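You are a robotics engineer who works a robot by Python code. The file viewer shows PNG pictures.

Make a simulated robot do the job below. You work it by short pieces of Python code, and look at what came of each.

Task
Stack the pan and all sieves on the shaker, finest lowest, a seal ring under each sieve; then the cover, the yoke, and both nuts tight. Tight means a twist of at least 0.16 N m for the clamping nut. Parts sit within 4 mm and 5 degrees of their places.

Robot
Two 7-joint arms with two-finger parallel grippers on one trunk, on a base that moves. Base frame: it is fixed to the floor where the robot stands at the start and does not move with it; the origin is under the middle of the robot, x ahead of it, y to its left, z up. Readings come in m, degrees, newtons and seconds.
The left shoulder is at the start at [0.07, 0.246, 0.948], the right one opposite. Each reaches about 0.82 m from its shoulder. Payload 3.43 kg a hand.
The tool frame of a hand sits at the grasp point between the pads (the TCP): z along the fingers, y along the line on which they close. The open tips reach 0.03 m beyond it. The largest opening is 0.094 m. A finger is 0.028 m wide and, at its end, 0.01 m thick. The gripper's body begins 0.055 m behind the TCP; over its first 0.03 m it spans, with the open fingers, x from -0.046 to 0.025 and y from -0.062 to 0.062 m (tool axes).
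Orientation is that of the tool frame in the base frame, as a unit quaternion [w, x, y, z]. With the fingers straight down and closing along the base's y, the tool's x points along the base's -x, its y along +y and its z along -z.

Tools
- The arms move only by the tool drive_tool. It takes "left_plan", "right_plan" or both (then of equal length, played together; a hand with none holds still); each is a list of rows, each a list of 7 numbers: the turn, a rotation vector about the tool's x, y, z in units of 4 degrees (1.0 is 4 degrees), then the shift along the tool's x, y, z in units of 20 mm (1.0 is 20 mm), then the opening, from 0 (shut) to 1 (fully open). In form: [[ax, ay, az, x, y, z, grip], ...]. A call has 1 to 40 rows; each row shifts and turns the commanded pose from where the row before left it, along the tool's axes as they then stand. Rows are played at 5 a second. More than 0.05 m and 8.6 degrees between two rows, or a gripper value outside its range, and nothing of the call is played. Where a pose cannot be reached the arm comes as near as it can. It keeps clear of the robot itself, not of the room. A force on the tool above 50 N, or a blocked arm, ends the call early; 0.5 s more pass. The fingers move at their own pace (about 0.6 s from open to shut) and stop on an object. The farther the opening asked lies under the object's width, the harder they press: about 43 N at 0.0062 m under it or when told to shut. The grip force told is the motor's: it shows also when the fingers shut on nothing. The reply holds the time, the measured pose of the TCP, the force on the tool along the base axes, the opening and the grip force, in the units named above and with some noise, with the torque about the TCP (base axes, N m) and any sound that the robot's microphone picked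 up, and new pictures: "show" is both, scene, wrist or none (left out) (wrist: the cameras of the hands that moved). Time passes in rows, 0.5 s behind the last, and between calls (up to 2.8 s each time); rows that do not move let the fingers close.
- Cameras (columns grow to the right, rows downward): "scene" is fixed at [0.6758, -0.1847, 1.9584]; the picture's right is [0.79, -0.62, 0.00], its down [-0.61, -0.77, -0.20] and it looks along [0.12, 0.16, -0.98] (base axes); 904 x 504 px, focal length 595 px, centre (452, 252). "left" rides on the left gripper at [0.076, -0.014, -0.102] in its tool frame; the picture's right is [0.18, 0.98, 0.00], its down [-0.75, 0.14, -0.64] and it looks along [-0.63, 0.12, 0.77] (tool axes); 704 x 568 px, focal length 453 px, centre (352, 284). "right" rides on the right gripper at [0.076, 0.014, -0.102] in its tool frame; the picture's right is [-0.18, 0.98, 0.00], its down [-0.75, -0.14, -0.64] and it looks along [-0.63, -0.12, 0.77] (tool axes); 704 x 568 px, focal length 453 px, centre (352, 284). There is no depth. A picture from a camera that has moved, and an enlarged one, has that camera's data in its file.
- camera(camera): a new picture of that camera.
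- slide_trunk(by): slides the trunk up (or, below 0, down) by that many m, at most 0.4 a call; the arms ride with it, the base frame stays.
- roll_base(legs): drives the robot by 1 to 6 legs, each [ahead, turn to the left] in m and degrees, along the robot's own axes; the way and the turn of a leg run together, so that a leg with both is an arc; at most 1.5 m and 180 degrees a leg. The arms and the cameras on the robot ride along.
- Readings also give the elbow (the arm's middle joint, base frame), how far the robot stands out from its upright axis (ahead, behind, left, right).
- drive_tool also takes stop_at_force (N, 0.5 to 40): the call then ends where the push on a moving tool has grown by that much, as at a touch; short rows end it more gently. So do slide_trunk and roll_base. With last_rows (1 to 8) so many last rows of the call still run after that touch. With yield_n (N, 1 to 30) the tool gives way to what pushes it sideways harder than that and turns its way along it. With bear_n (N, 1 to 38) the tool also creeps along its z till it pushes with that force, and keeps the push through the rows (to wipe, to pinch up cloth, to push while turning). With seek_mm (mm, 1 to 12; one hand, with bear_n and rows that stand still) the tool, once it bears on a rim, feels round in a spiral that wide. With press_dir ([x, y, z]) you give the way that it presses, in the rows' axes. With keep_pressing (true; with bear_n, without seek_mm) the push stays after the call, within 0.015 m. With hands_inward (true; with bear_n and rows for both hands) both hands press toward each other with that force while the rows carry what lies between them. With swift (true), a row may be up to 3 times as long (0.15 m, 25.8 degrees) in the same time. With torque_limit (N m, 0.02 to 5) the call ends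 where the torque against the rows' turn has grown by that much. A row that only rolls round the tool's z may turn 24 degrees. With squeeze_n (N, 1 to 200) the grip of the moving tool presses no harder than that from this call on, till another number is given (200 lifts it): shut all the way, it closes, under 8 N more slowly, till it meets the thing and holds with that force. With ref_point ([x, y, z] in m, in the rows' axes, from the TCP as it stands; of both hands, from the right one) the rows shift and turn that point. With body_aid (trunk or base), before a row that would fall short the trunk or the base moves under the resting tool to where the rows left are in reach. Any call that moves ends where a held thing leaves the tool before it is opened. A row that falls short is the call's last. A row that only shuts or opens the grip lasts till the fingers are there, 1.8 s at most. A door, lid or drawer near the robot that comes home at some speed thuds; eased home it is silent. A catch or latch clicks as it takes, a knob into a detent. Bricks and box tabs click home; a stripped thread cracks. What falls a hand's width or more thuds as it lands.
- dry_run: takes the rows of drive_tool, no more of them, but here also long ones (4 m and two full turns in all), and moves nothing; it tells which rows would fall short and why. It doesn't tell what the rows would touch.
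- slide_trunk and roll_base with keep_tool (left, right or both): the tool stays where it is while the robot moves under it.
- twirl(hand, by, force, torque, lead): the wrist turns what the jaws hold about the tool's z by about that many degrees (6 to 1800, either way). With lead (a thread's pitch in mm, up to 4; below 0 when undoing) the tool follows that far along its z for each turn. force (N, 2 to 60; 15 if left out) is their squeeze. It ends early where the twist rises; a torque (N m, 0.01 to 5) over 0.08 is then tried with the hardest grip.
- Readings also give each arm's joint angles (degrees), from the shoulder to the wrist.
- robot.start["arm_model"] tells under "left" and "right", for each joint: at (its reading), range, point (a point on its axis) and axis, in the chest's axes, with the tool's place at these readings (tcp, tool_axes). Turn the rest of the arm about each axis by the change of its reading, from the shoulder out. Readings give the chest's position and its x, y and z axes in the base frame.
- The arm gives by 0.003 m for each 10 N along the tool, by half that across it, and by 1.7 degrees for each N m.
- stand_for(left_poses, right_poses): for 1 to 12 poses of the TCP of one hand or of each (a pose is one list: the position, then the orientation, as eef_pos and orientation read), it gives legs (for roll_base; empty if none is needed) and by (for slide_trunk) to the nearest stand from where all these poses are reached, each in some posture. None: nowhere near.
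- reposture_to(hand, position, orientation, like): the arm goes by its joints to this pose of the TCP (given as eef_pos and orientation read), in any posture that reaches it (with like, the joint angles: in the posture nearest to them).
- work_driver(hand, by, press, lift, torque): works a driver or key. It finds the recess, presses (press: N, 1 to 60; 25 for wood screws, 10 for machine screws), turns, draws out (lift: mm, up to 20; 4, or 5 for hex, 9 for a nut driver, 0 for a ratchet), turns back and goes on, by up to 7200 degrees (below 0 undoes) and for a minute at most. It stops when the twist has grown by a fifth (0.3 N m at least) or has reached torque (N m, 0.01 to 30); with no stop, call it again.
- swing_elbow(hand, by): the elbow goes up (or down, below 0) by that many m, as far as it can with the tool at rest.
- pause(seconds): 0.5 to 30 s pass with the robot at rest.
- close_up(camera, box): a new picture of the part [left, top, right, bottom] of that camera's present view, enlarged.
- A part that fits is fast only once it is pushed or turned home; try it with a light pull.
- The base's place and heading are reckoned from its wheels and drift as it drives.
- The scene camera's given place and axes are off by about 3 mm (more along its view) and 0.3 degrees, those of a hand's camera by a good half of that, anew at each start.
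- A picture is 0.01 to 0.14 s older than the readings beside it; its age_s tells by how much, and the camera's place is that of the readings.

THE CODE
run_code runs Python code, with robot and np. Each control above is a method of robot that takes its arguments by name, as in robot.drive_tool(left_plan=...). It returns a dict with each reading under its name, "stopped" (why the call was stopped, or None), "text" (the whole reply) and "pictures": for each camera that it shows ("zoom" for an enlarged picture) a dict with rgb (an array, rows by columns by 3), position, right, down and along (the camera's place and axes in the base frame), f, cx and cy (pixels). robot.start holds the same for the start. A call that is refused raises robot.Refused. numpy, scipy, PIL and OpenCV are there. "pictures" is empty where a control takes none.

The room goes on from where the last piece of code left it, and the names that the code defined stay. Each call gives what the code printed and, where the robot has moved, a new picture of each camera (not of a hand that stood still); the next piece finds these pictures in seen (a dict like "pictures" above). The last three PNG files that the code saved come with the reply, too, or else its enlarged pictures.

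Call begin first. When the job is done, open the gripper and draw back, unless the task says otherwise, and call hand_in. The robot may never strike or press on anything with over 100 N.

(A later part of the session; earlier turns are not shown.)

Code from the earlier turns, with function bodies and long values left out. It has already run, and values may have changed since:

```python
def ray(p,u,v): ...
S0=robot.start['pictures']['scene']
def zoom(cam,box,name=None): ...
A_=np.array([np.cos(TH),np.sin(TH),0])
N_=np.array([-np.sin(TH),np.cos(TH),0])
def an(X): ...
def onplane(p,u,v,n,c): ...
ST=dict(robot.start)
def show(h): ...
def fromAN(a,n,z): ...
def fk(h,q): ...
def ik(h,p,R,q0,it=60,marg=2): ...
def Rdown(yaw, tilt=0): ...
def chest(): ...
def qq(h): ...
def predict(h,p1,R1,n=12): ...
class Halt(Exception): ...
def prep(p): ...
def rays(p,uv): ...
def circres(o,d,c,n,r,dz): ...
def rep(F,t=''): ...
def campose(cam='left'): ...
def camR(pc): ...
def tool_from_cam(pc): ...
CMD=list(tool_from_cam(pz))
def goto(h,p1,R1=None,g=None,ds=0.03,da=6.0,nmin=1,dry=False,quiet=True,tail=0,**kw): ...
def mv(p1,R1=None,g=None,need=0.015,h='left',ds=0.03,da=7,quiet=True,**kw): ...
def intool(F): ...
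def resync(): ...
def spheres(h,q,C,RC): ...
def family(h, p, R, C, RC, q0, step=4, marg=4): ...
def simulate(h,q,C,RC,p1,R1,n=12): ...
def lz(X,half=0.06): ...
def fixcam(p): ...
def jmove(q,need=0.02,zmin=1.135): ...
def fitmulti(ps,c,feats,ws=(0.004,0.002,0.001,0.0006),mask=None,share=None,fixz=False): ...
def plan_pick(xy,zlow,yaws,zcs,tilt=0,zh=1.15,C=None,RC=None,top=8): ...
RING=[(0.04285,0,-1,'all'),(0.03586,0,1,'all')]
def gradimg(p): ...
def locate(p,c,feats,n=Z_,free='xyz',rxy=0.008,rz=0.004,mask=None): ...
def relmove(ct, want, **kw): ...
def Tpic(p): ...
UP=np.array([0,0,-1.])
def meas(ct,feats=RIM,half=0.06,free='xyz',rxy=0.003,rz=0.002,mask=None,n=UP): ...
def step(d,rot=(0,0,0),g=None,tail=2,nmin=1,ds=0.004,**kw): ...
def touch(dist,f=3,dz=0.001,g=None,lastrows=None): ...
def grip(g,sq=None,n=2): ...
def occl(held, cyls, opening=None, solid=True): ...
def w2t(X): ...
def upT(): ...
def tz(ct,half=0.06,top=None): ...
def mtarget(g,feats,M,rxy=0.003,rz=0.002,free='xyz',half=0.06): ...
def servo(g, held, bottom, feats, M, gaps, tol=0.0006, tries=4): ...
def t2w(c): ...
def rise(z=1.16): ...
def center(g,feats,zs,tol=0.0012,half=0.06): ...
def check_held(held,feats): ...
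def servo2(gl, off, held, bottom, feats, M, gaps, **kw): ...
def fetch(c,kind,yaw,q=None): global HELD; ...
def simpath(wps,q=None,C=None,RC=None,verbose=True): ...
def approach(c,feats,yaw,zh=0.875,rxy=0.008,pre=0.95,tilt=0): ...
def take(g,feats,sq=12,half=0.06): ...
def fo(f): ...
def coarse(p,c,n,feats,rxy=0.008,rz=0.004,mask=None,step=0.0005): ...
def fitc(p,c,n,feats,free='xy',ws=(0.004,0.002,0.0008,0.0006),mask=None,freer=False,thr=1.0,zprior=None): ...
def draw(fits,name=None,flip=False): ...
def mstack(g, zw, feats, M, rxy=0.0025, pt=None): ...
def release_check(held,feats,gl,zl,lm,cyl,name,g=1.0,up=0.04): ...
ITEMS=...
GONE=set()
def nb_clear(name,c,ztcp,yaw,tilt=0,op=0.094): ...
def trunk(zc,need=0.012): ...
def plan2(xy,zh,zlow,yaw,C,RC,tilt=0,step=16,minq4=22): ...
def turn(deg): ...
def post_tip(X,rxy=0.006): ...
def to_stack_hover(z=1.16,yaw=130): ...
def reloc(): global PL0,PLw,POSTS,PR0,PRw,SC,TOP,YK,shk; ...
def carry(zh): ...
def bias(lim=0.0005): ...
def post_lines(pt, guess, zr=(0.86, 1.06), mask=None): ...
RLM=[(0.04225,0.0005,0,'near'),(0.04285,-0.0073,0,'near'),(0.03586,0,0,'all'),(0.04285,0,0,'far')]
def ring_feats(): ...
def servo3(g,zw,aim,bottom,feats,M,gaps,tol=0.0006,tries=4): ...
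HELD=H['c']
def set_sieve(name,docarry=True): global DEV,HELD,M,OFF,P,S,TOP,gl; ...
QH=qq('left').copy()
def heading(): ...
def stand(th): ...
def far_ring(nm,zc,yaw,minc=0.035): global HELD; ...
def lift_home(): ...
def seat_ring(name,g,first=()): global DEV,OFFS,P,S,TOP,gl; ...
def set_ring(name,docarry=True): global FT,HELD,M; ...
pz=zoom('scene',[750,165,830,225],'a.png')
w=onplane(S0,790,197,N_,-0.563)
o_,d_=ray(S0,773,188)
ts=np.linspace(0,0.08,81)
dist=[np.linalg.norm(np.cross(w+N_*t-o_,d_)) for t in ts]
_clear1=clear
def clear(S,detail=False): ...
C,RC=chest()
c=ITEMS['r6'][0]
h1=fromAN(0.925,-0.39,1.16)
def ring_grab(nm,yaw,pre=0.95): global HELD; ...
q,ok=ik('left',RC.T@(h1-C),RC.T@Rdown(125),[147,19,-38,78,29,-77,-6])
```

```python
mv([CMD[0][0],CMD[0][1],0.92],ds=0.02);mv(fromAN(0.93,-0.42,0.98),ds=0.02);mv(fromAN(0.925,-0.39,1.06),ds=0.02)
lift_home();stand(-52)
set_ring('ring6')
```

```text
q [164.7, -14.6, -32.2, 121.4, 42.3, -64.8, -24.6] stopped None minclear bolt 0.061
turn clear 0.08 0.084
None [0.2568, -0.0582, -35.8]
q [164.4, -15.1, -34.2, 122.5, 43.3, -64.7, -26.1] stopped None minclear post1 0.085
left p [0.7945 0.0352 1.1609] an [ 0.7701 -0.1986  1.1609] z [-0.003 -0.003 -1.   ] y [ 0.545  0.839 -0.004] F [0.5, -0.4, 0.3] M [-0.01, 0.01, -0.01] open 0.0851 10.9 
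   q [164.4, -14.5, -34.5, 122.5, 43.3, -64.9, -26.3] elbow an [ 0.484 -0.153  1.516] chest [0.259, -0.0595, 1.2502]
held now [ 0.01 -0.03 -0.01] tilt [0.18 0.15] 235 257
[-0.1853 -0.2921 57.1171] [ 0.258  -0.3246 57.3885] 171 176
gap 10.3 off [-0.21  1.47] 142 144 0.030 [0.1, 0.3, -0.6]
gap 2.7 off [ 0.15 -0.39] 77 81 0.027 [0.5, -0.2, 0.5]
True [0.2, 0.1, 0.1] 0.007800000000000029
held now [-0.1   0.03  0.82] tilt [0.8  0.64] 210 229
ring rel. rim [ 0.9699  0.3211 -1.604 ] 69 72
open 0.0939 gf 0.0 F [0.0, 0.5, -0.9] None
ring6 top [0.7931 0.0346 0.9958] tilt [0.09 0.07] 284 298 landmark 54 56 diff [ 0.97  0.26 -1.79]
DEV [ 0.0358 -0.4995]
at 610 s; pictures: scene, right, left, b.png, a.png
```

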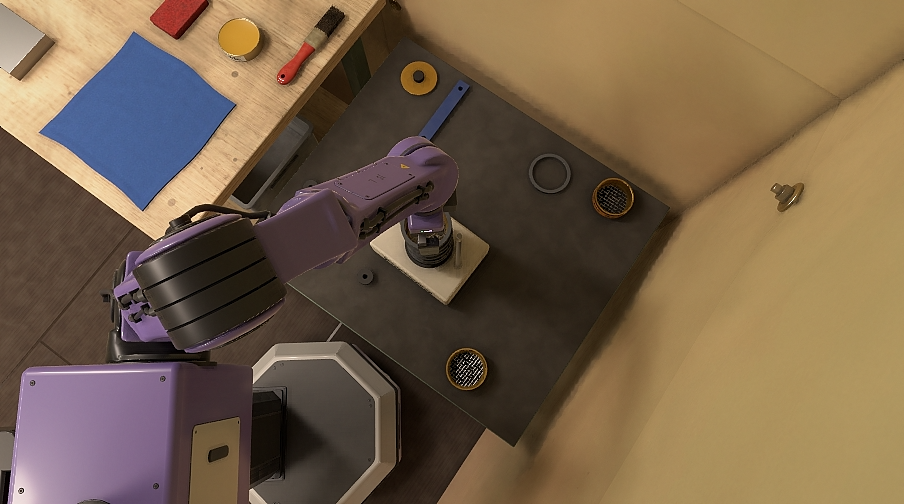

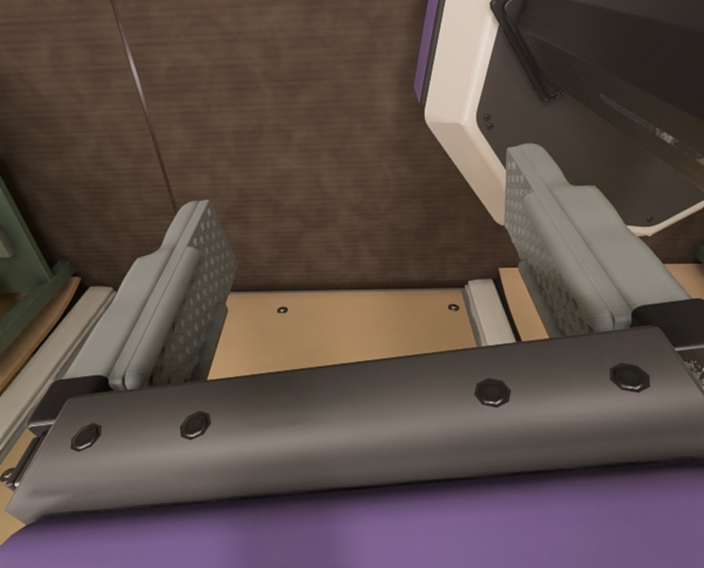

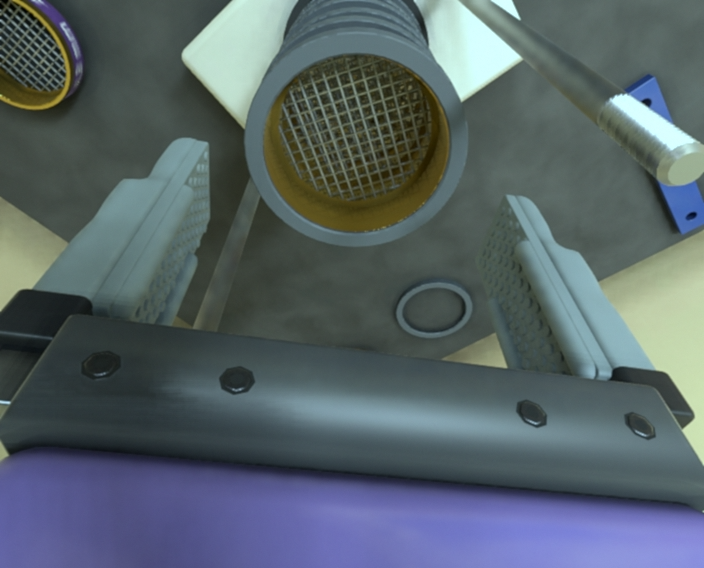

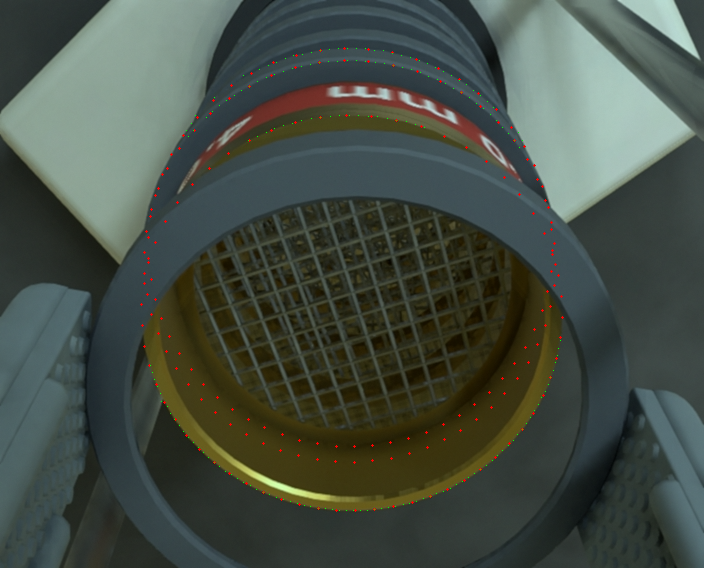

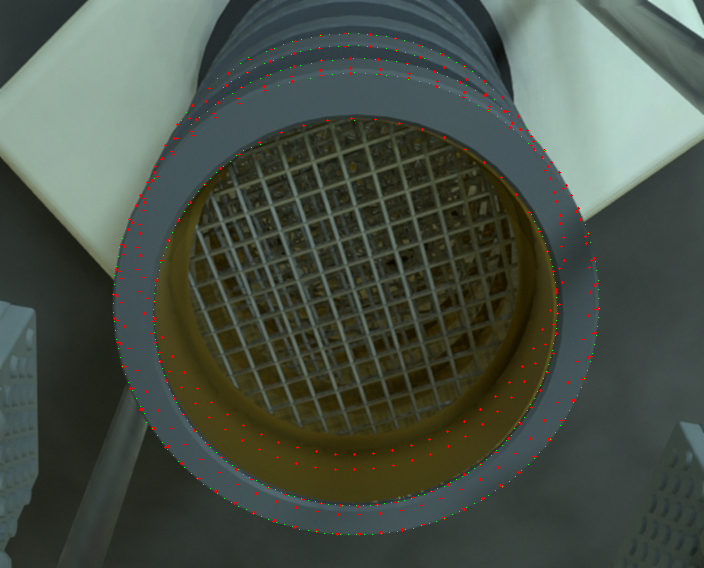

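```python
rise();C,RC=chest();c=ITEMS['pur'][0]
o=plan2(c,1.16,0.826,130,C,RC,step=10);good=[x for x in o if x[0]>0.045 and x[2][1]>-14]
x=min(good,key=lambda x:np.abs(x[1]-qq('left')).max());print(x,nb_clear('pur',c,0.826,130))
fetch(c,'sieve',130,q=x[1]);GONE.add('pur');show('left')
```

```text
(np.float64(0.05804342868339098), array([166.    ,   1.2361,  16.3049, 113.4419,  10.7051, -62.7745,  39.24  ]), array([113.3119, -11.3703,   6.848 , 100.156 ,  -4.5831, -14.8194,  27.9214])) ('shaker', 0.063)
Traceback (most recent call last):
  File "code97", line 5, in <module>
    fetch(c,'sieve',130,q=x[1]);GONE.add('pur');show('left')
    ~~~~~^^^^^^^^^^^^^^^^^^^^^^
  File "code57", line 7, in fetch
    if q is not None: jmove(q)
                      ~~~~~^^^
  File "code29", line 17, in jmove
    if min(zs)<zmin: raise Halt('path sinks to %.3f'%min(zs))
                     ^^^^^^^^^^^^^^^^^^^^^^^^^^^^^^^^^^^^^^^^
Halt: path sinks to 1.135
at 612 s; pictures: scene, left
```

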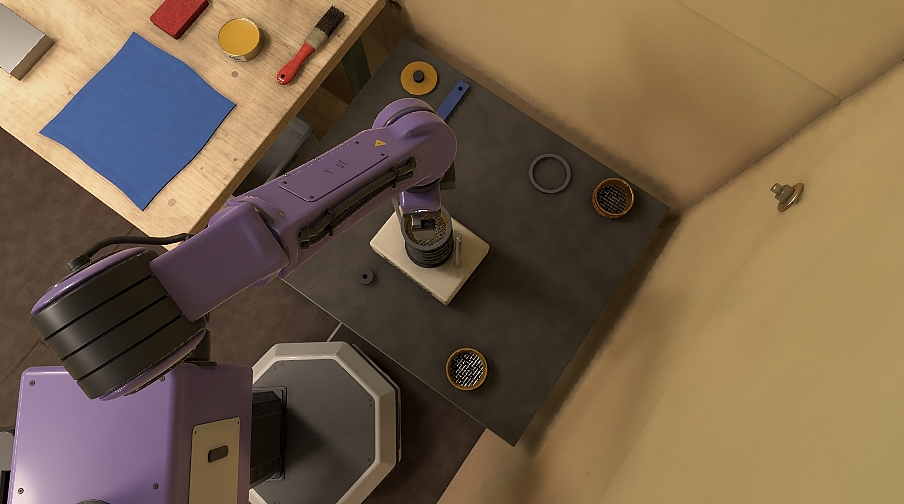

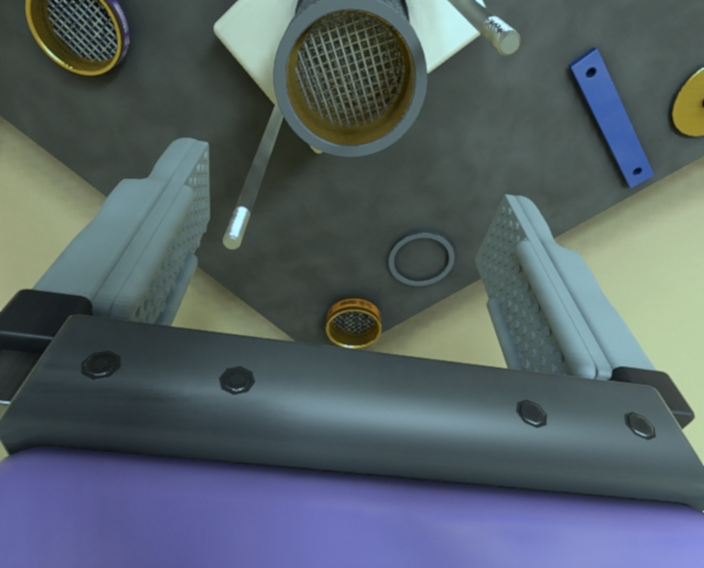

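```python
WPP=[(fromAN(0.70,-0.30,1.16),Rdown(130)),(fromAN(0.64,-0.39,1.14),Rdown(130)),([c[0],c[1],1.05],Rdown(130)),([c[0],c[1],0.826],Rdown(130))]
ok,m,lm,_=simpath(WPP)
```

```text
[ 0.7  -0.3   1.16] True [169. -22. -15. 121.  47. -67.  -8.] clear 0.078 lim 1
[ 0.64 -0.39  1.14] True [165. -22.   1. 113.  44. -64.  11.] clear 0.079 lim 1
[ 0.616 -0.391  1.05 ] True [156. -22.   6. 116.  40. -46.   7.] clear 0.115 lim 1
[ 0.616 -0.391  0.826] True [114. -21.   0. 100.  38. -17.  -6.] clear 0.058 lim 1
at 612 s; pictures: none, as the robot has not moved
```

```python
qP=x[1].copy();qa=qq('left');pm=fromAN(0.70,-0.32,1.162)
qM,ok=ik('left',RC.T@(pm-C),RC.T@Rdown(130),(qa+qP)/2,marg=3.5);print(qM.round(1),ok)
for a_,b_ in [(qa,qM),(qM,qP)]: print(min((C+RC@fk('left',a_+(b_-a_)*s)[0])[2] for s in np.linspace(0,1,15)))
assert ok
jmove(qM,zmin=1.148);fetch(c,'sieve',130,q=qP);GONE.add('pur');show('left')
```

```text
[166.5 -19.5 -13.1 116.6  44.5 -67.2  -2.6] False
1.1586182909707465
1.1454678537472252
Traceback (most recent call last):
  File "code99", line 5, in <module>
    assert ok
           ^^
AssertionError
at 612 s; pictures: none, as the robot has not moved
```

```python
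pm=fromAN(0.74,-0.36,1.165)
qM,ok=ik('left',RC.T@(pm-C),RC.T@Rdown(130),(qa+qP)/2,marg=3.5);print(qM.round(1),ok)
for a_,b_ in [(qa,qM),(qM,qP)]: print(min((C+RC@fk('left',a_+(b_-a_)*s)[0])[2] for s in np.linspace(0,1,15)))
assert ok
jmove(qM,zmin=1.148);fetch(c,'sieve',130,q=qP);GONE.add('pur');show('left')
```

```text
[160.   -6.5  -8.1 104.   28.9 -67.2  10.1] True
1.15614890186339
1.1562748825500309
q [159.6, -7.3, -8.5, 103.9, 29.8, -67.4, 9.8] stopped None minclear post1 0.078
q [166.0, 0.6, 15.9, 113.4, 11.6, -62.5, 38.4] stopped None minclear post1 0.094
True [111. -12.   6.  98.  -3. -14.  26.] table 0.044
found [ 0.7057 -0.1941  0.8102] [-4.2199  1.1966 79.9676] 160 160 0.031
[ 1.2  -0.5  39.16] 160 160 [0.7, 0.0, 0.9]
[-0.21  0.5  38.99] 159 159 [-0.4, 0.5, 0.0]
[-0.26 -0.53 15.99] 159 159 [-0.2, -0.5, -0.7]
open 0.0754 gf 12.7 F [-0.4, -0.7, 0.2] None
weight [-0.08, 0.03, -0.93] 0.0754
held [-0.23  0.49 15.77] tilt [-0.03  0.46] 125 126
left p [ 0.7068 -0.1946  0.8521] an [ 0.619  -0.3927  0.8521] z [ 0.002  0.006 -1.   ] y [0.543 0.84  0.006] F [-0.1, -0.3, -0.6] M [0.0, 0.02, 0.0] open 0.0754 12.5 
   q [117.9, -11.5, 7.3, 102.8, -1.1, -16.9, 26.0] elbow an [ 0.579 -0.286  1.357] chest [0.2591, -0.0597, 1.2504]
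at 628 s; pictures: scene, left, a.png, b.png
```

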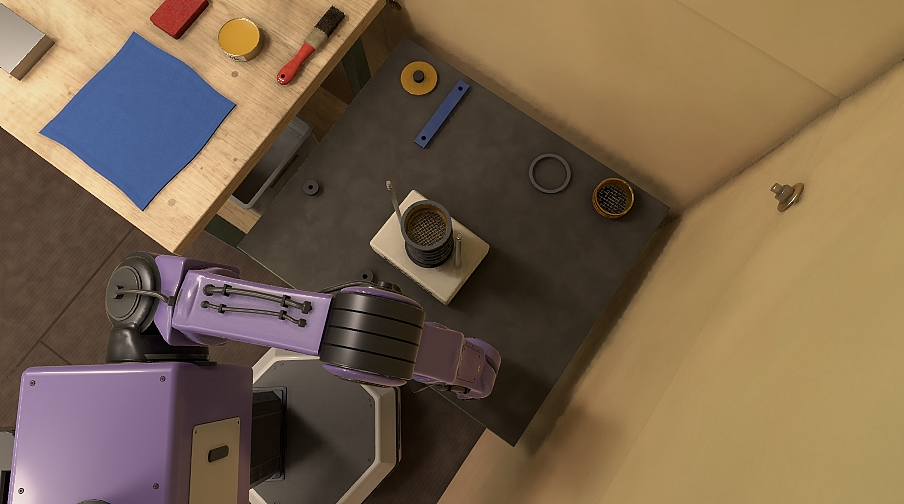

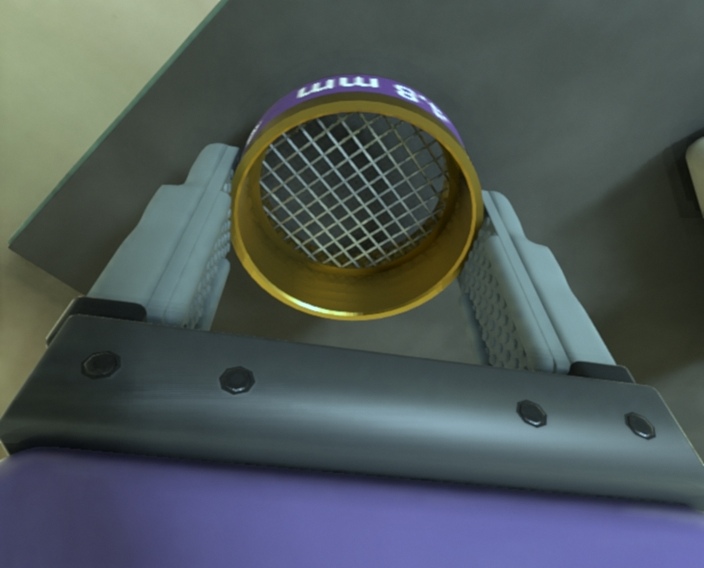

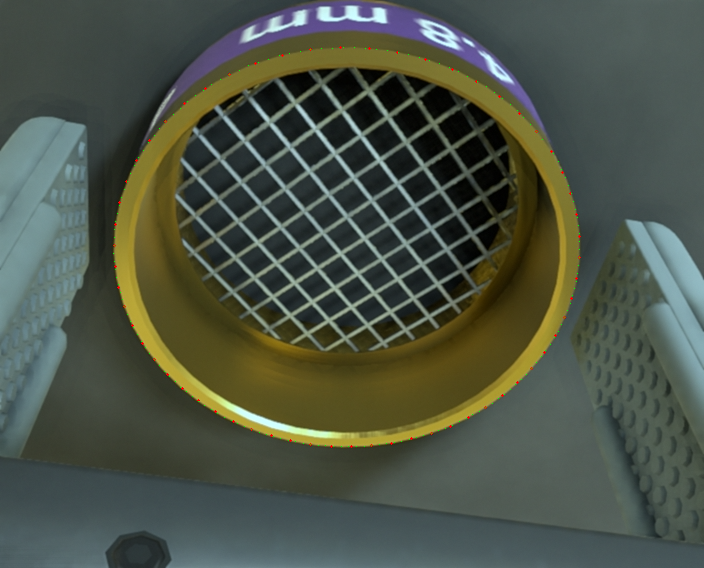

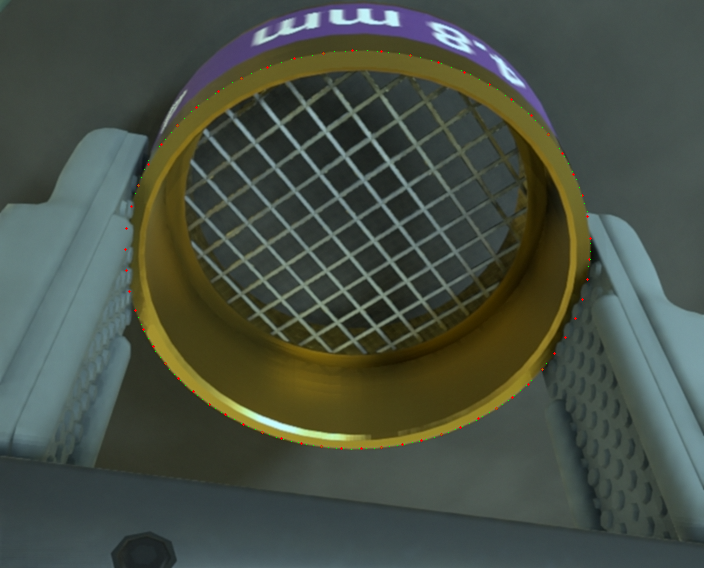

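```python
mv([CMD[0][0],CMD[0][1],0.92],ds=0.02);mv([CMD[0][0],CMD[0][1],1.155],ds=0.025);jmove(qM,zmin=1.145)
set_sieve('purple')
```

```text
q [159.8, -5.7, -7.5, 103.8, 27.9, -67.3, 11.0] stopped None minclear post1 0.096
q [164.8, -14.6, -34.2, 122.5, 43.0, -64.9, -25.9] stopped None minclear post1 0.076
left p [0.7942 0.0349 1.1598] an [ 0.7697 -0.1988  1.1598] z [ 0.002 -0.001 -1.   ] y [0.543 0.84  0.001] F [0.0, 0.4, -0.9] M [0.0, 0.01, 0.03] open 0.0754 12.1 
   q [164.7, -14.7, -34.2, 122.4, 42.9, -65.0, -25.6] elbow an [ 0.481 -0.152  1.518] chest [0.2584, -0.0591, 1.2505]
held now [-0.0653 -0.0048  0.1547] [-0.0352  0.4191] 123 124
[ 1.6207  1.0286 68.5298] [ 2.7219  0.012  67.9145] 95 95
gap 10.7 off [-2.18 -0.27] 87 88 0.021 [0.3, 0.0, -0.9]
gap 2.0 off [ 1.87 -0.39] 91 92 0.026 [-0.3, -0.1, -0.6]
gap 1.8 off [-0.93  0.24] 85 87 0.024 [0.8, 0.1, 0.1]
gap 2.0 off [-0.56 -0.92] 89 92 0.033 [-0.3, 0.2, -0.4]
gap 1.8 off [-0.45 -0.11] 88 89 0.037 [0.0, -0.1, -0.3]
True [0.0, -0.2, 0.7] 0.008099999999999996
held now [-0.   -0.01  0.02] tilt [-0.04  0.45] 122 123
sieve rel. ring [ -0.4087  -0.3312 -24.0624] 85
open 0.0892 gf 0.1 F [0.5, 0.0, 0.1] None
purple top [0.7935 0.0341 1.0203] tilt [-0.06  0.19] 157 157 landmark 77 77 diff [ -0.3   -0.44 -24.31]
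DEV [-0.2654 -0.9394]
at 650 s; pictures: scene, left, b.png, a.png
```

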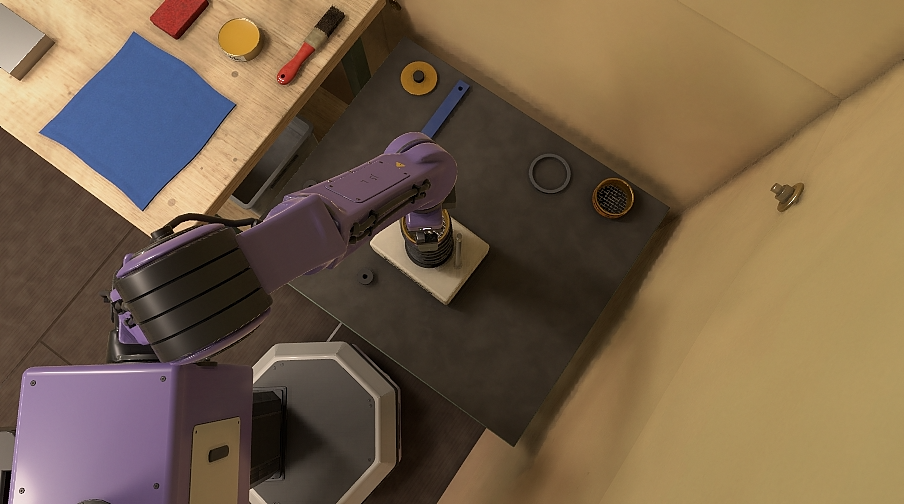

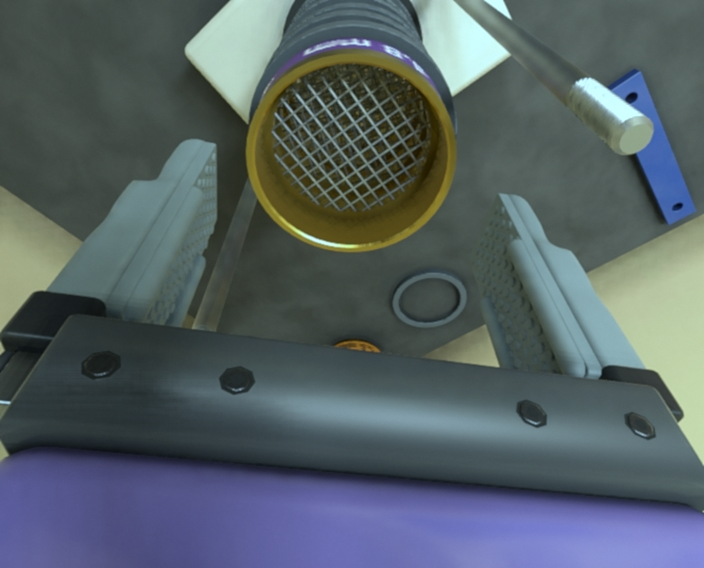

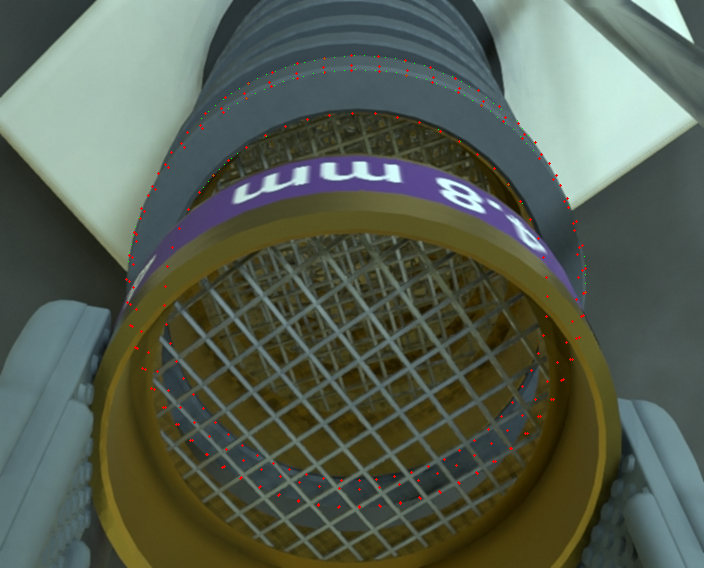

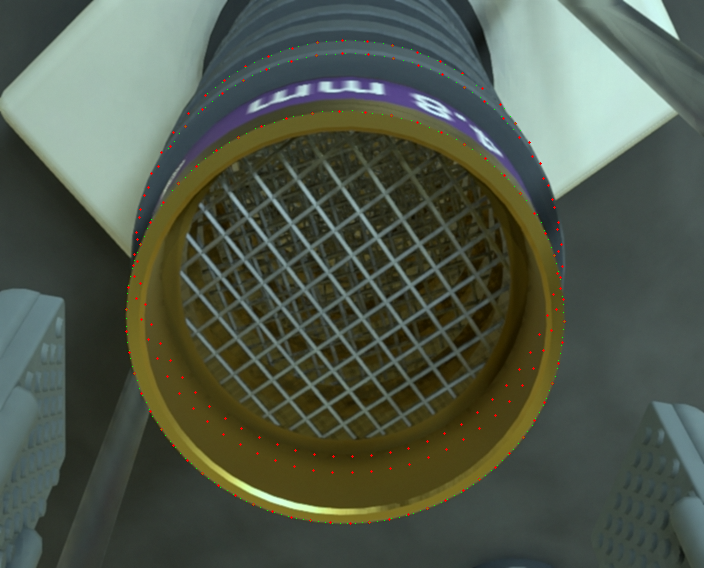

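```python
rise();stand(-73);C,RC=chest();c=ITEMS['r4'][0];print(an(C+RC@[.07,.246,0]))
for zc in [1.2,1.18,1.16]:
    o=plan2(c,1.16-(1.25-zc),0.81,160,np.array([C[0],C[1],zc]),RC,step=8)
    for x in o[:4]: print(zc,'%.3f'%x[0],x[1].round(0),x[2].round(0),{k:round(float(v),3) for k,v in clear(spheres('left',x[2],np.array([C[0],C[1],zc]),RC),True).items() if v<0.06})
```

```text
turn clear 0.079 0.088
None [0.2579, -0.0527, -55.8]
[ 0.4863 -0.1261  1.2508]
1.2 0.025 [ 154.   60.   -8.   49.  -15. -101.   46.] [ 83.  60.  24.  31.  -3. -68.  22.] {'post0': 0.027, 'post1': 0.025, 'wallB': 0.045, 'table': 0.042, 'stack': 0.059}
1.2 0.025 [ 155.   63.   -3.   49.  -19. -103.   48.] [ 83.  61.  26.  31.  -5. -68.  23.] {'post0': 0.025, 'post1': 0.026, 'wallB': 0.045, 'table': 0.042, 'stack': 0.059}
1.2 0.024 [154.  57. -12.  49. -10. -99.  43.] [ 84.  59.  21.  31.  -0. -67.  21.] {'post0': 0.029, 'post1': 0.024, 'wallB': 0.045, 'table': 0.042}
1.2 0.024 [ 155.   65.    2.   49.  -24. -106.   51.] [ 82.  61.  28.  31.  -7. -68.  23.] {'post0': 0.024, 'post1': 0.027, 'wallB': 0.045, 'table': 0.042, 'stack': 0.058}
1.18 0.029 [152.  55. -17.  49.  -5. -97.  40.] [ 93.  60.  13.  37.  -1. -67.  22.] {'post0': 0.029, 'post1': 0.03, 'wallB': 0.045, 'table': 0.042}
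1.18 0.028 [151.  52. -21.  49.   0. -95.  38.] [ 94.  59.   9.  37.   3. -66.  21.] {'post0': 0.033, 'post1': 0.028, 'wallB': 0.045, 'table': 0.042}
1.18 0.026 [154.  57. -12.  49. -10. -99.  43.] [ 93.  61.  17.  37.  -5. -67.  23.] {'post0': 0.026, 'post1': 0.032, 'wallB': 0.045, 'table': 0.042}
1.18 0.025 [149.  50. -25.  49.   6. -94.  35.] [ 94.  58.   5.  37.   7. -66.  19.] {'post0': 0.037, 'post1': 0.025, 'wallB': 0.045, 'table': 0.042}
1.16 0.029 [151.  52. -21.  49.   0. -95.  38.] [102.  60.   5.  41.  -0. -66.  22.] {'post0': 0.029, 'post1': 0.031, 'wallB': 0.045, 'table': 0.042}
1.16 0.028 [149.  50. -25.  49.   6. -94.  35.] [102.  59.   1.  41.   5. -66.  20.] {'post0': 0.034, 'post1': 0.028, 'wallB': 0.045, 'table': 0.042}
1.16 0.024 [147.  47. -29.  49.  11. -93.  32.] [102.  57.  -4.  41.  10. -66.  18.] {'post0': 0.039, 'post1': 0.024, 'wallB': 0.045, 'table': 0.042}
1.16 0.024 [152.  55. -17.  49.  -5. -97.  40.] [101.  62.   9.  41.  -5. -67.  24.] {'post0': 0.024, 'post1': 0.035, 'wallB': 0.045, 'table': 0.042}
at 654 s; pictures: scene, right, left
```

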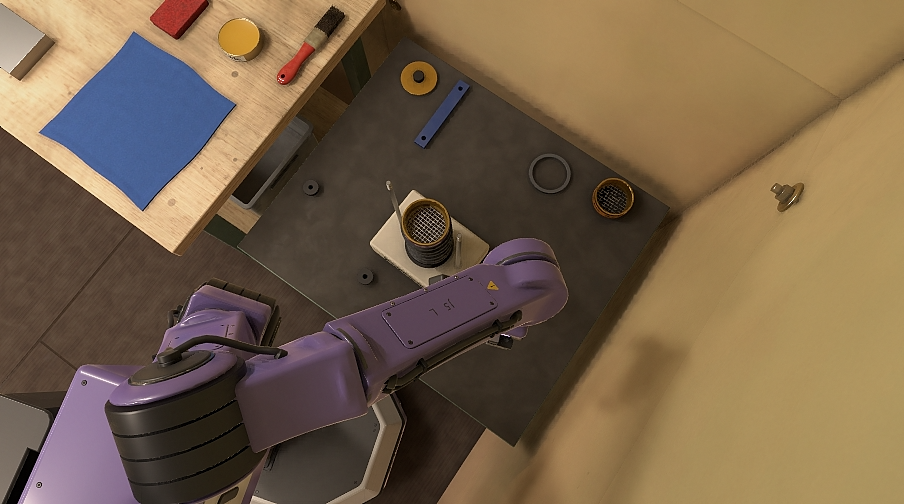

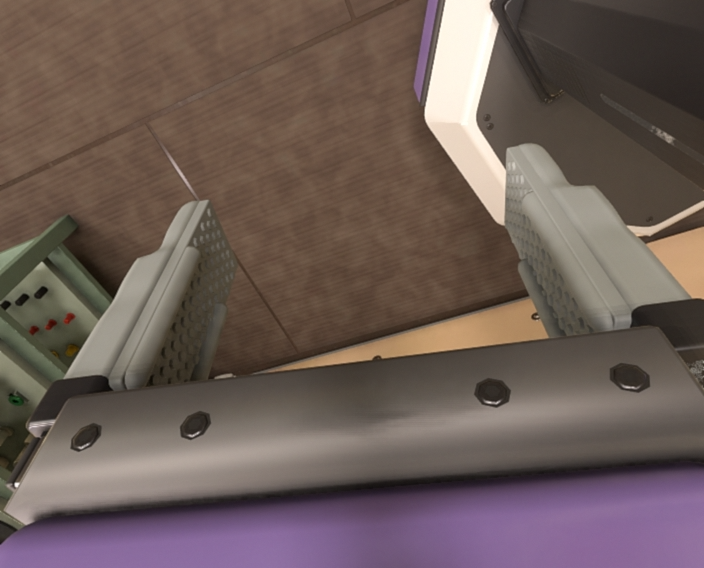

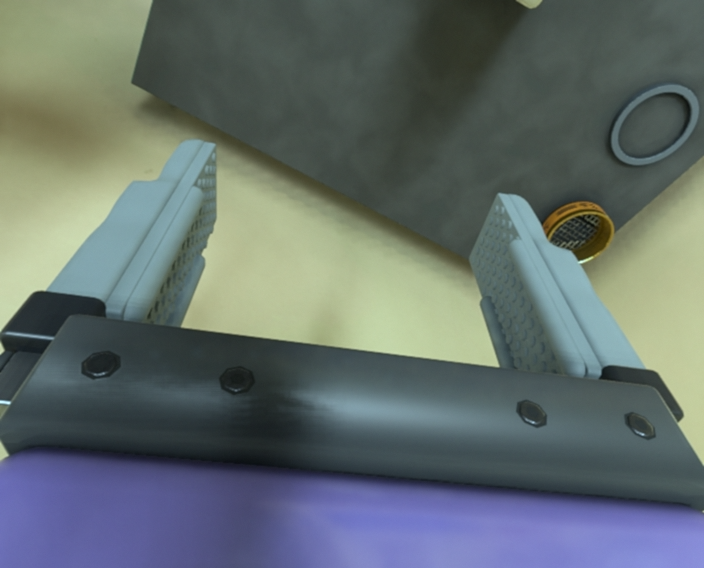

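```python
q,ok=ik('left',RC.T@(np.array([c[0],c[1],1.16])-C),RC.T@Rdown(160),[150,51,-23,49,3,-95,36]);assert ok
jmove(q);trunk(1.175)
def near(): return {k:round(float(v),3) for k,v in clear(spheres('left',qq('left'),*chest()),True).items() if v<0.06}
for z in [1.0,0.93]: mv([c[0],c[1],z],Rdown(160),g=1.0,ds=0.02);print(qq('left'),near())
ok,qe,D=predict('left',np.array([c[0],c[1],0.81]),Rdown(160));print(ok,qe.round(0),D)
assert ok and min(D.values())>0.02
ring_grab('r4',160,pre=None);print(near())
```

```text
q [157.2, 17.9, -28.7, 85.7, 23.3, -80.1, 5.1] stopped None minclear bolt 0.059
q [150.0, 50.2, -24.5, 49.5, 4.6, -94.3, 35.4] stopped None minclear wallB 0.046
[143.2  53.1 -23.7  54.7   0.4 -79.8  30.5] {'wallB': 0.049}
[132.3  56.2 -18.4  53.9  -0.6 -71.2  26.7] {'wallB': 0.05}
True [ 95.  58.   4.  37.   8. -66.  19.] {'post0': 0.037, 'post1': 0.022, 'wallR': 0.189, 'wallB': 0.045, 'frame': 0.43, 'bench': 0.324, 'table': 0.042, 'stack': 0.064, 'bolt': 0.258}
found [1.0888 0.0137 0.7852] [-2.0449  2.4551 88.0579] 297 306 0.061
[-1.08  0.03 36.23] 282 302 [0.4, -0.6, 1.0]
[ 0.15  1.08 26.74] 266 301 [-0.6, 0.7, 0.2]
open 0.0849 gf 10.4 F [-0.3, -0.1, -0.4] None
held [ 0.2553  0.445  26.3966] [0.1685 0.6229] 238 253 0.0849
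left p [1.0871 0.0133 0.8365] an [ 1.0435 -0.3051  0.8365] z [ 0.002  0.004 -1.   ] y [0.048 0.999 0.004] F [0.0, -0.2, 0.6] M [0.04, 0.02, -0.02] open 0.0849 10.8 
   q [104.6, 58.1, -2.1, 41.6, 5.5, -66.4, 20.7] elbow an [ 0.769 -0.2    1.183] chest [0.2579, -0.0596, 1.1759]
0.04418365682706671
{'post0': 0.052, 'post1': 0.044, 'wallB': 0.045}
at 670 s; pictures: scene, right, left, a.png, b.png
```

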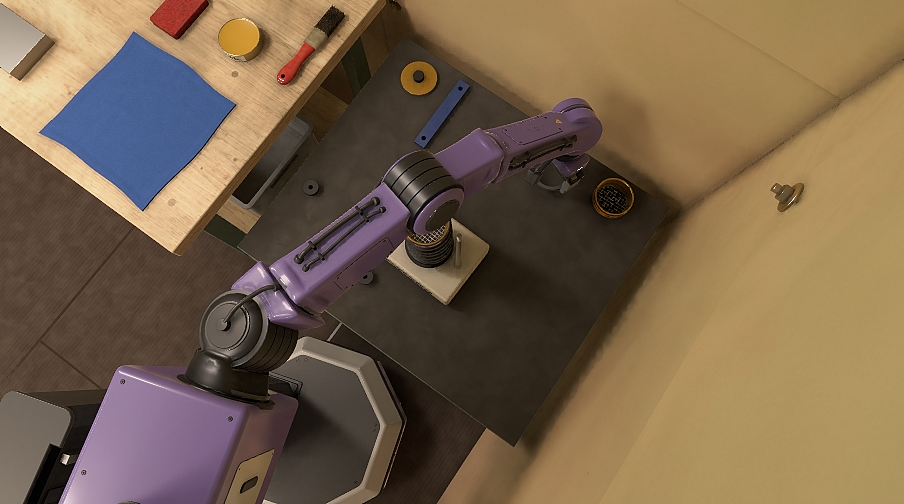

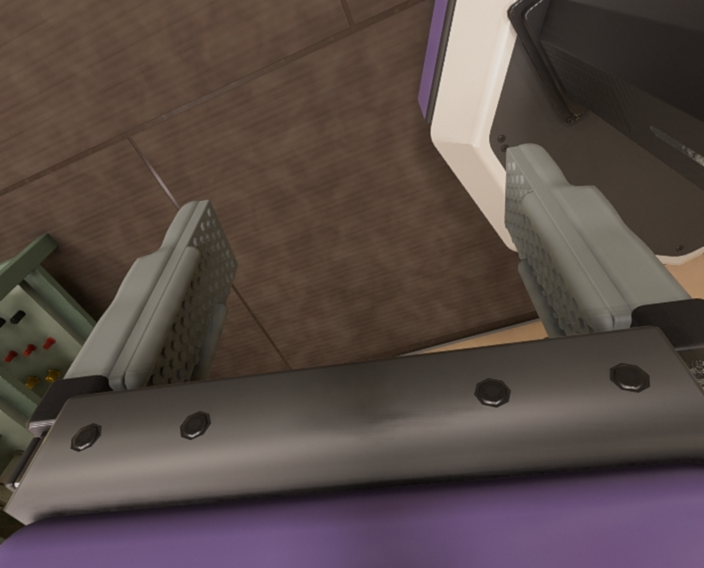

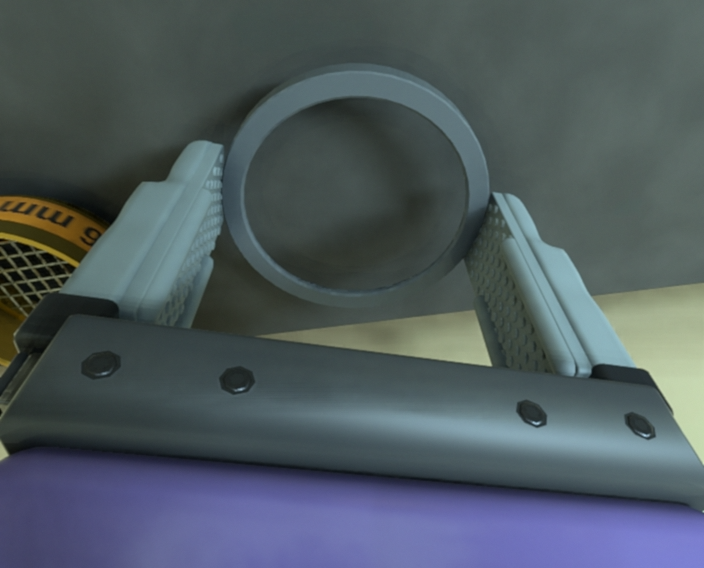

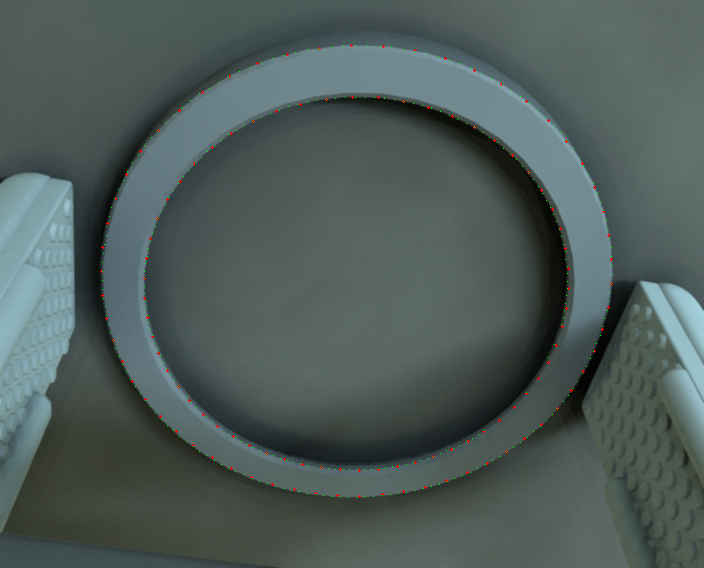

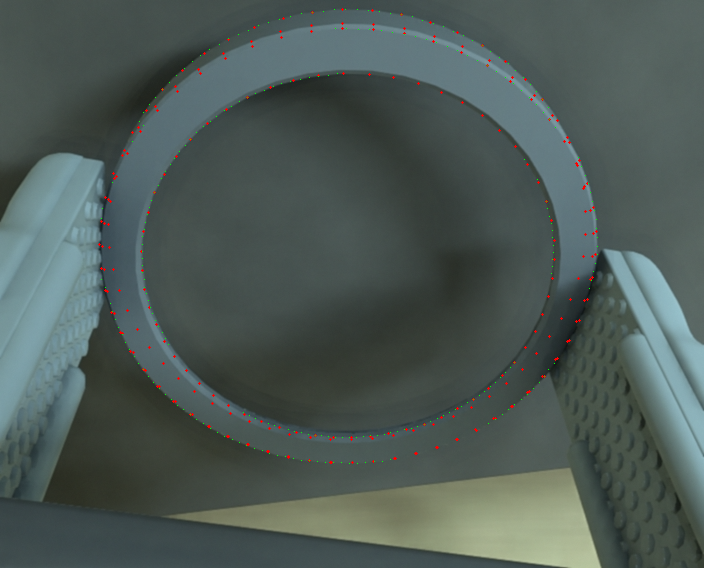

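```python
import inspect
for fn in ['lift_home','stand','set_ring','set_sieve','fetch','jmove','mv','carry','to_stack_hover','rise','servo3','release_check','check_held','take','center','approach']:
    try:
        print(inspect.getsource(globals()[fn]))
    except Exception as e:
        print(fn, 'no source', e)
show()
```

```text
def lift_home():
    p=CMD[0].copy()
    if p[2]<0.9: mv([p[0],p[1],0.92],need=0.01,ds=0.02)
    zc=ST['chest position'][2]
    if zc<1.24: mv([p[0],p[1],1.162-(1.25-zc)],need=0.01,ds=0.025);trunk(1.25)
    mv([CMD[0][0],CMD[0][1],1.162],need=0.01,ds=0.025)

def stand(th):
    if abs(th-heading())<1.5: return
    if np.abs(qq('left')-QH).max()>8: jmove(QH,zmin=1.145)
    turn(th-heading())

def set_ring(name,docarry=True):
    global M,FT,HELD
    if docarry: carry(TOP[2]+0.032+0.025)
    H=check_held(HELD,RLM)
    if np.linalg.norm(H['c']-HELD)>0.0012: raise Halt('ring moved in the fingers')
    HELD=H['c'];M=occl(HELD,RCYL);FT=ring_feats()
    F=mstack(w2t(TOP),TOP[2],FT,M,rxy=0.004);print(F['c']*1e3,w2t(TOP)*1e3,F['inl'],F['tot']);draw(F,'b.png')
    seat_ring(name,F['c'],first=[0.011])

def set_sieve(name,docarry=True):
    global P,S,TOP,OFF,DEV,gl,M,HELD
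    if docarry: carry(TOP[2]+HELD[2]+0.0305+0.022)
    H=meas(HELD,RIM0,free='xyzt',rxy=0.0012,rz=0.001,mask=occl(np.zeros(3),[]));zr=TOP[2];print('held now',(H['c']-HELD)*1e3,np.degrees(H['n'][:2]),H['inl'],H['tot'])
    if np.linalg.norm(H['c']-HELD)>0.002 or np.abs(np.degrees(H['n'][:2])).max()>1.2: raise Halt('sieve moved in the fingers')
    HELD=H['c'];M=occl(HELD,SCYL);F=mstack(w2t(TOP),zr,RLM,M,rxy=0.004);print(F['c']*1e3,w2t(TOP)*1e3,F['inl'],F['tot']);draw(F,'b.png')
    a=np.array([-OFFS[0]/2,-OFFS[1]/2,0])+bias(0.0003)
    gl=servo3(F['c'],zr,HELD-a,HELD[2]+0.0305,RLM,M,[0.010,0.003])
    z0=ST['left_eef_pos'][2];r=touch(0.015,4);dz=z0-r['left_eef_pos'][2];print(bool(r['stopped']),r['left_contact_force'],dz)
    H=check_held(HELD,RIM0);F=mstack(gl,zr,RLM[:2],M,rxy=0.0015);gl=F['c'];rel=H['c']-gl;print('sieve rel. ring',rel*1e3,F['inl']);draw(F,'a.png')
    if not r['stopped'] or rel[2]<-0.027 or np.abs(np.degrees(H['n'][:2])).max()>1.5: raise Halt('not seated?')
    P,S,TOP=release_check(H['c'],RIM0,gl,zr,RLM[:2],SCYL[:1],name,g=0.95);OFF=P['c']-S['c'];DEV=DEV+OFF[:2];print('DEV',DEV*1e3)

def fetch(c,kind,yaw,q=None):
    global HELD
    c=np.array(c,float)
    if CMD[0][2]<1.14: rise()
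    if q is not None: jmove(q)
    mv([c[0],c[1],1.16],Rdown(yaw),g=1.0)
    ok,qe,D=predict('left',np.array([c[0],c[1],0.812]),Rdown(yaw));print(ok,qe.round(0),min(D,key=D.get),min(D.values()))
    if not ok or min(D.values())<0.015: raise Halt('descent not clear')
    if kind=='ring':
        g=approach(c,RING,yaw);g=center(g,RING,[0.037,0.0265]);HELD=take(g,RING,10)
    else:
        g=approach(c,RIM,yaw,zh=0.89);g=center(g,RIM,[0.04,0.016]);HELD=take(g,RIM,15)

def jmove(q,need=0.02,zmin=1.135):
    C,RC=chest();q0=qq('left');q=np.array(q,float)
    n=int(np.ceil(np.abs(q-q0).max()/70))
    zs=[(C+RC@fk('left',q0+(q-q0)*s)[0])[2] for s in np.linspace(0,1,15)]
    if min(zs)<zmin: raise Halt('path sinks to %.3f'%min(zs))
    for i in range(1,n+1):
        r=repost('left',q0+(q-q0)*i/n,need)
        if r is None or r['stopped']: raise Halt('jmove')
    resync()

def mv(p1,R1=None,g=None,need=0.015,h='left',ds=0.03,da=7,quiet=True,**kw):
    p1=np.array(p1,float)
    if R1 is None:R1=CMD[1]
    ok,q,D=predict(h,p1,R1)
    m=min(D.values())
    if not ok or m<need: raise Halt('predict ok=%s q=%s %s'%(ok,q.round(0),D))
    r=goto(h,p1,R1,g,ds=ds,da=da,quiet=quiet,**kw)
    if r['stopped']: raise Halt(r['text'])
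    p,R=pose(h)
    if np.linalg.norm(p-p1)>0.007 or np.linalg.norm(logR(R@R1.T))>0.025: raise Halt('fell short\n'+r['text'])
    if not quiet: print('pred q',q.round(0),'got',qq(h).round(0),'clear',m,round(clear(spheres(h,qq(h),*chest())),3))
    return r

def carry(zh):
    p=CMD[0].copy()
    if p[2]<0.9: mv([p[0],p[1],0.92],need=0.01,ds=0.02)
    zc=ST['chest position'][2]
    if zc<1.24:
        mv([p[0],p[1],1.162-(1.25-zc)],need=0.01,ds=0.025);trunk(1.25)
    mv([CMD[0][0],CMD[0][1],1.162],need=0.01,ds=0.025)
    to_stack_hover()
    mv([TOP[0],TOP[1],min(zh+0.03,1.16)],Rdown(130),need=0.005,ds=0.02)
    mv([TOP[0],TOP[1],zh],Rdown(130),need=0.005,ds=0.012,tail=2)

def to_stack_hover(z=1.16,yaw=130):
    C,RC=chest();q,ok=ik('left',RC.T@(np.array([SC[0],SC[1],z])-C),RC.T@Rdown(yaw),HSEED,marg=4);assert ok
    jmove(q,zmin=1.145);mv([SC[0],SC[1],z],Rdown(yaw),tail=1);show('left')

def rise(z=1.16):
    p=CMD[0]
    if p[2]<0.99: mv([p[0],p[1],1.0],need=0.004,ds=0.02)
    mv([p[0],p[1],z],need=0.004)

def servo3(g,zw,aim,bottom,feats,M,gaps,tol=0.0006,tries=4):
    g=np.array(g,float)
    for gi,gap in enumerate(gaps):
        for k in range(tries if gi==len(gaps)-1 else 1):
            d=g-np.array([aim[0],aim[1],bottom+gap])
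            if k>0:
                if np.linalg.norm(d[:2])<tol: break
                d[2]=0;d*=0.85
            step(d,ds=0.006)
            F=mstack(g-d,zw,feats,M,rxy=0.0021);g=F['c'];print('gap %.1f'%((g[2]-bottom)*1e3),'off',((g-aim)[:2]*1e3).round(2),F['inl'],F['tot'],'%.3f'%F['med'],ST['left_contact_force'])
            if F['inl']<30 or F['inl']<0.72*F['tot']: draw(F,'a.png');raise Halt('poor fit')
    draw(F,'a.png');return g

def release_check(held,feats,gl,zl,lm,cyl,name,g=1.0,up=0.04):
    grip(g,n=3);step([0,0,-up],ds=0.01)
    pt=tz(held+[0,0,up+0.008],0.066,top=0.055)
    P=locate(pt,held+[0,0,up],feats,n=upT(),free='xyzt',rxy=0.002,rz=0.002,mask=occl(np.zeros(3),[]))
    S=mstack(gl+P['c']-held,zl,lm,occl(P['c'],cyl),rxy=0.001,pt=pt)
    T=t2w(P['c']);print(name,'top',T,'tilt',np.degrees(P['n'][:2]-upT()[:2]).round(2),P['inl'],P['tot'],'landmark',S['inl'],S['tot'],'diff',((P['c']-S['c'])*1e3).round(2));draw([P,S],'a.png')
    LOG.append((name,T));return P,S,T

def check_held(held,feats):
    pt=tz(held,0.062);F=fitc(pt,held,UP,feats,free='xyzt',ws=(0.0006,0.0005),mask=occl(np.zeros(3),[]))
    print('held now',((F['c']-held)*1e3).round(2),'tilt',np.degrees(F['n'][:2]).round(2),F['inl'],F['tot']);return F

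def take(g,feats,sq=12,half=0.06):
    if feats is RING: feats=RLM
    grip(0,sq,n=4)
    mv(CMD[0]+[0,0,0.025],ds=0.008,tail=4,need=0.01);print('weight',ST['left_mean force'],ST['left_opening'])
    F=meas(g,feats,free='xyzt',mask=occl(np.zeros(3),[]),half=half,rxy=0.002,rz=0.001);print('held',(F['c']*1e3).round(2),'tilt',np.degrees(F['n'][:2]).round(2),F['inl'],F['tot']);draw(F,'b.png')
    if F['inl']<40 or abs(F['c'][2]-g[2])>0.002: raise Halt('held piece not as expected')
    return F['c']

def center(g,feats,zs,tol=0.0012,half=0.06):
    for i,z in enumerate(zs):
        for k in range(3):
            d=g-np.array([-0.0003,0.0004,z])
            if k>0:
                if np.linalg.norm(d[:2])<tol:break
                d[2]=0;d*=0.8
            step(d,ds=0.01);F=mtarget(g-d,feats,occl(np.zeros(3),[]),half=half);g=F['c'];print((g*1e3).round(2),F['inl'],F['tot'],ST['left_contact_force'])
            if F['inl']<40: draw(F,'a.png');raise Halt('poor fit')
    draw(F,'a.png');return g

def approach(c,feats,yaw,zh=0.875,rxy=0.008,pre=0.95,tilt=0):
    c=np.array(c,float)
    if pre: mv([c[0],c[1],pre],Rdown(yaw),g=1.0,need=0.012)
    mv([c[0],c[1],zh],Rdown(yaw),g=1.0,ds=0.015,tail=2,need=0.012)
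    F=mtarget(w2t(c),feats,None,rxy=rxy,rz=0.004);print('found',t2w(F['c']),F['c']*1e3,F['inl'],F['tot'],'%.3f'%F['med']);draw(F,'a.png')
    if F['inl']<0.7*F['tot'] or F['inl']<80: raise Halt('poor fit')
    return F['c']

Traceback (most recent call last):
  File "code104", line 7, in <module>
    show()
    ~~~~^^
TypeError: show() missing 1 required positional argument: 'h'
at 670 s; pictures: none, as the robot has not moved
```

```python
print(qq('left'),QH,heading())
lift_home(); show('left')
stand(-52); show('left')
set_ring('ring7')
```

```text
[104.6  58.1  -2.1  41.6   5.5 -66.4  20.7] [163.9 -15.2 -32.8 121.3  43.7 -65.1 -25.6] -72.8
left p [1.0888 0.0126 1.1625] an [ 1.0449 -0.3063  1.1625] z [ 0.002  0.004 -1.   ] y [0.048 0.999 0.004] F [1.2, 0.0, -0.9] M [0.04, -0.03, 0.01] open 0.0849 11.4 
   q [149.1, 50.8, -23.1, 47.7, 3.8, -95.5, 36.4] elbow an [ 0.739 -0.163  1.386] chest [0.2578, -0.0592, 1.2495]
q [156.9, 18.3, -27.5, 84.8, 22.9, -80.2, 6.0] stopped None minclear bolt 0.043
q [164.4, -15.0, -32.5, 121.6, 43.1, -64.7, -25.6] stopped None minclear bolt 0.056
turn clear 0.078 0.086
None [0.257, -0.0593, -34.8]
left p [0.7937 0.0339 1.1578] an [ 0.7689 -0.1996  1.1578] z [ 0.002  0.001 -1.   ] y [0.545 0.839 0.002] F [-1.1, -0.7, 0.7] M [-0.03, 0.05, 0.0] open 0.0849 10.7 
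   q [164.3, -15.1, -32.5, 121.6, 43.2, -64.8, -25.1] elbow an [ 0.485 -0.149  1.517] chest [0.2575, -0.0593, 1.2491]
q [164.7, -15.1, -32.6, 121.6, 43.1, -65.2, -24.9] stopped None minclear post0 0.087
left p [0.7952 0.0344 1.1592] an [ 0.7705 -0.1996  1.1592] z [ 0.002  0.001 -1.   ] y [0.545 0.839 0.002] F [0.1, 0.7, -0.3] M [-0.01, 0.0, -0.01] open 0.0849 11.3 
   q [164.5, -15.1, -32.5, 121.5, 43.1, -65.0, -24.9] elbow an [ 0.482 -0.149  1.511] chest [0.2576, -0.0593, 1.2491]
held now [ 0.04 -0.02  0.02] tilt [0.15 0.47] 244 259
[ 1.3999  0.4685 56.0323] [ 3.2399  0.2101 55.9396] 176 179
gap 11.3 off [0.19 0.35] 144 145 0.024 [0.4, -0.1, 0.3]
gap 1.6 off [-0.59 -0.16] 81 82 0.026 [0.5, 0.1, -0.1]
gap 1.6 off [0.68 0.23] 81 83 0.026 [0.1, 0.1, 0.2]
gap 2.0 off [-0.45  0.03] 82 82 0.023 [-0.1, -0.5, -0.6]
True [0.1, -1.2, 0.7] 0.007400000000000073
held now [-0.03 -0.   -0.01] tilt [0.23 0.5 ] 230 246
ring rel. rim [ 0.7182  0.6069 -1.7245] 77 77
open 0.0938 gf 0.0 F [-0.4, -0.2, -0.2] None
ring7 top [0.7931 0.035  1.021 ] tilt [0.17 0.05] 272 291 landmark 61 62 diff [ 0.75  0.51 -1.42]
DEV [ 0.486  -0.4303]
at 696 s; pictures: scene, right, left, b.png, a.png
```

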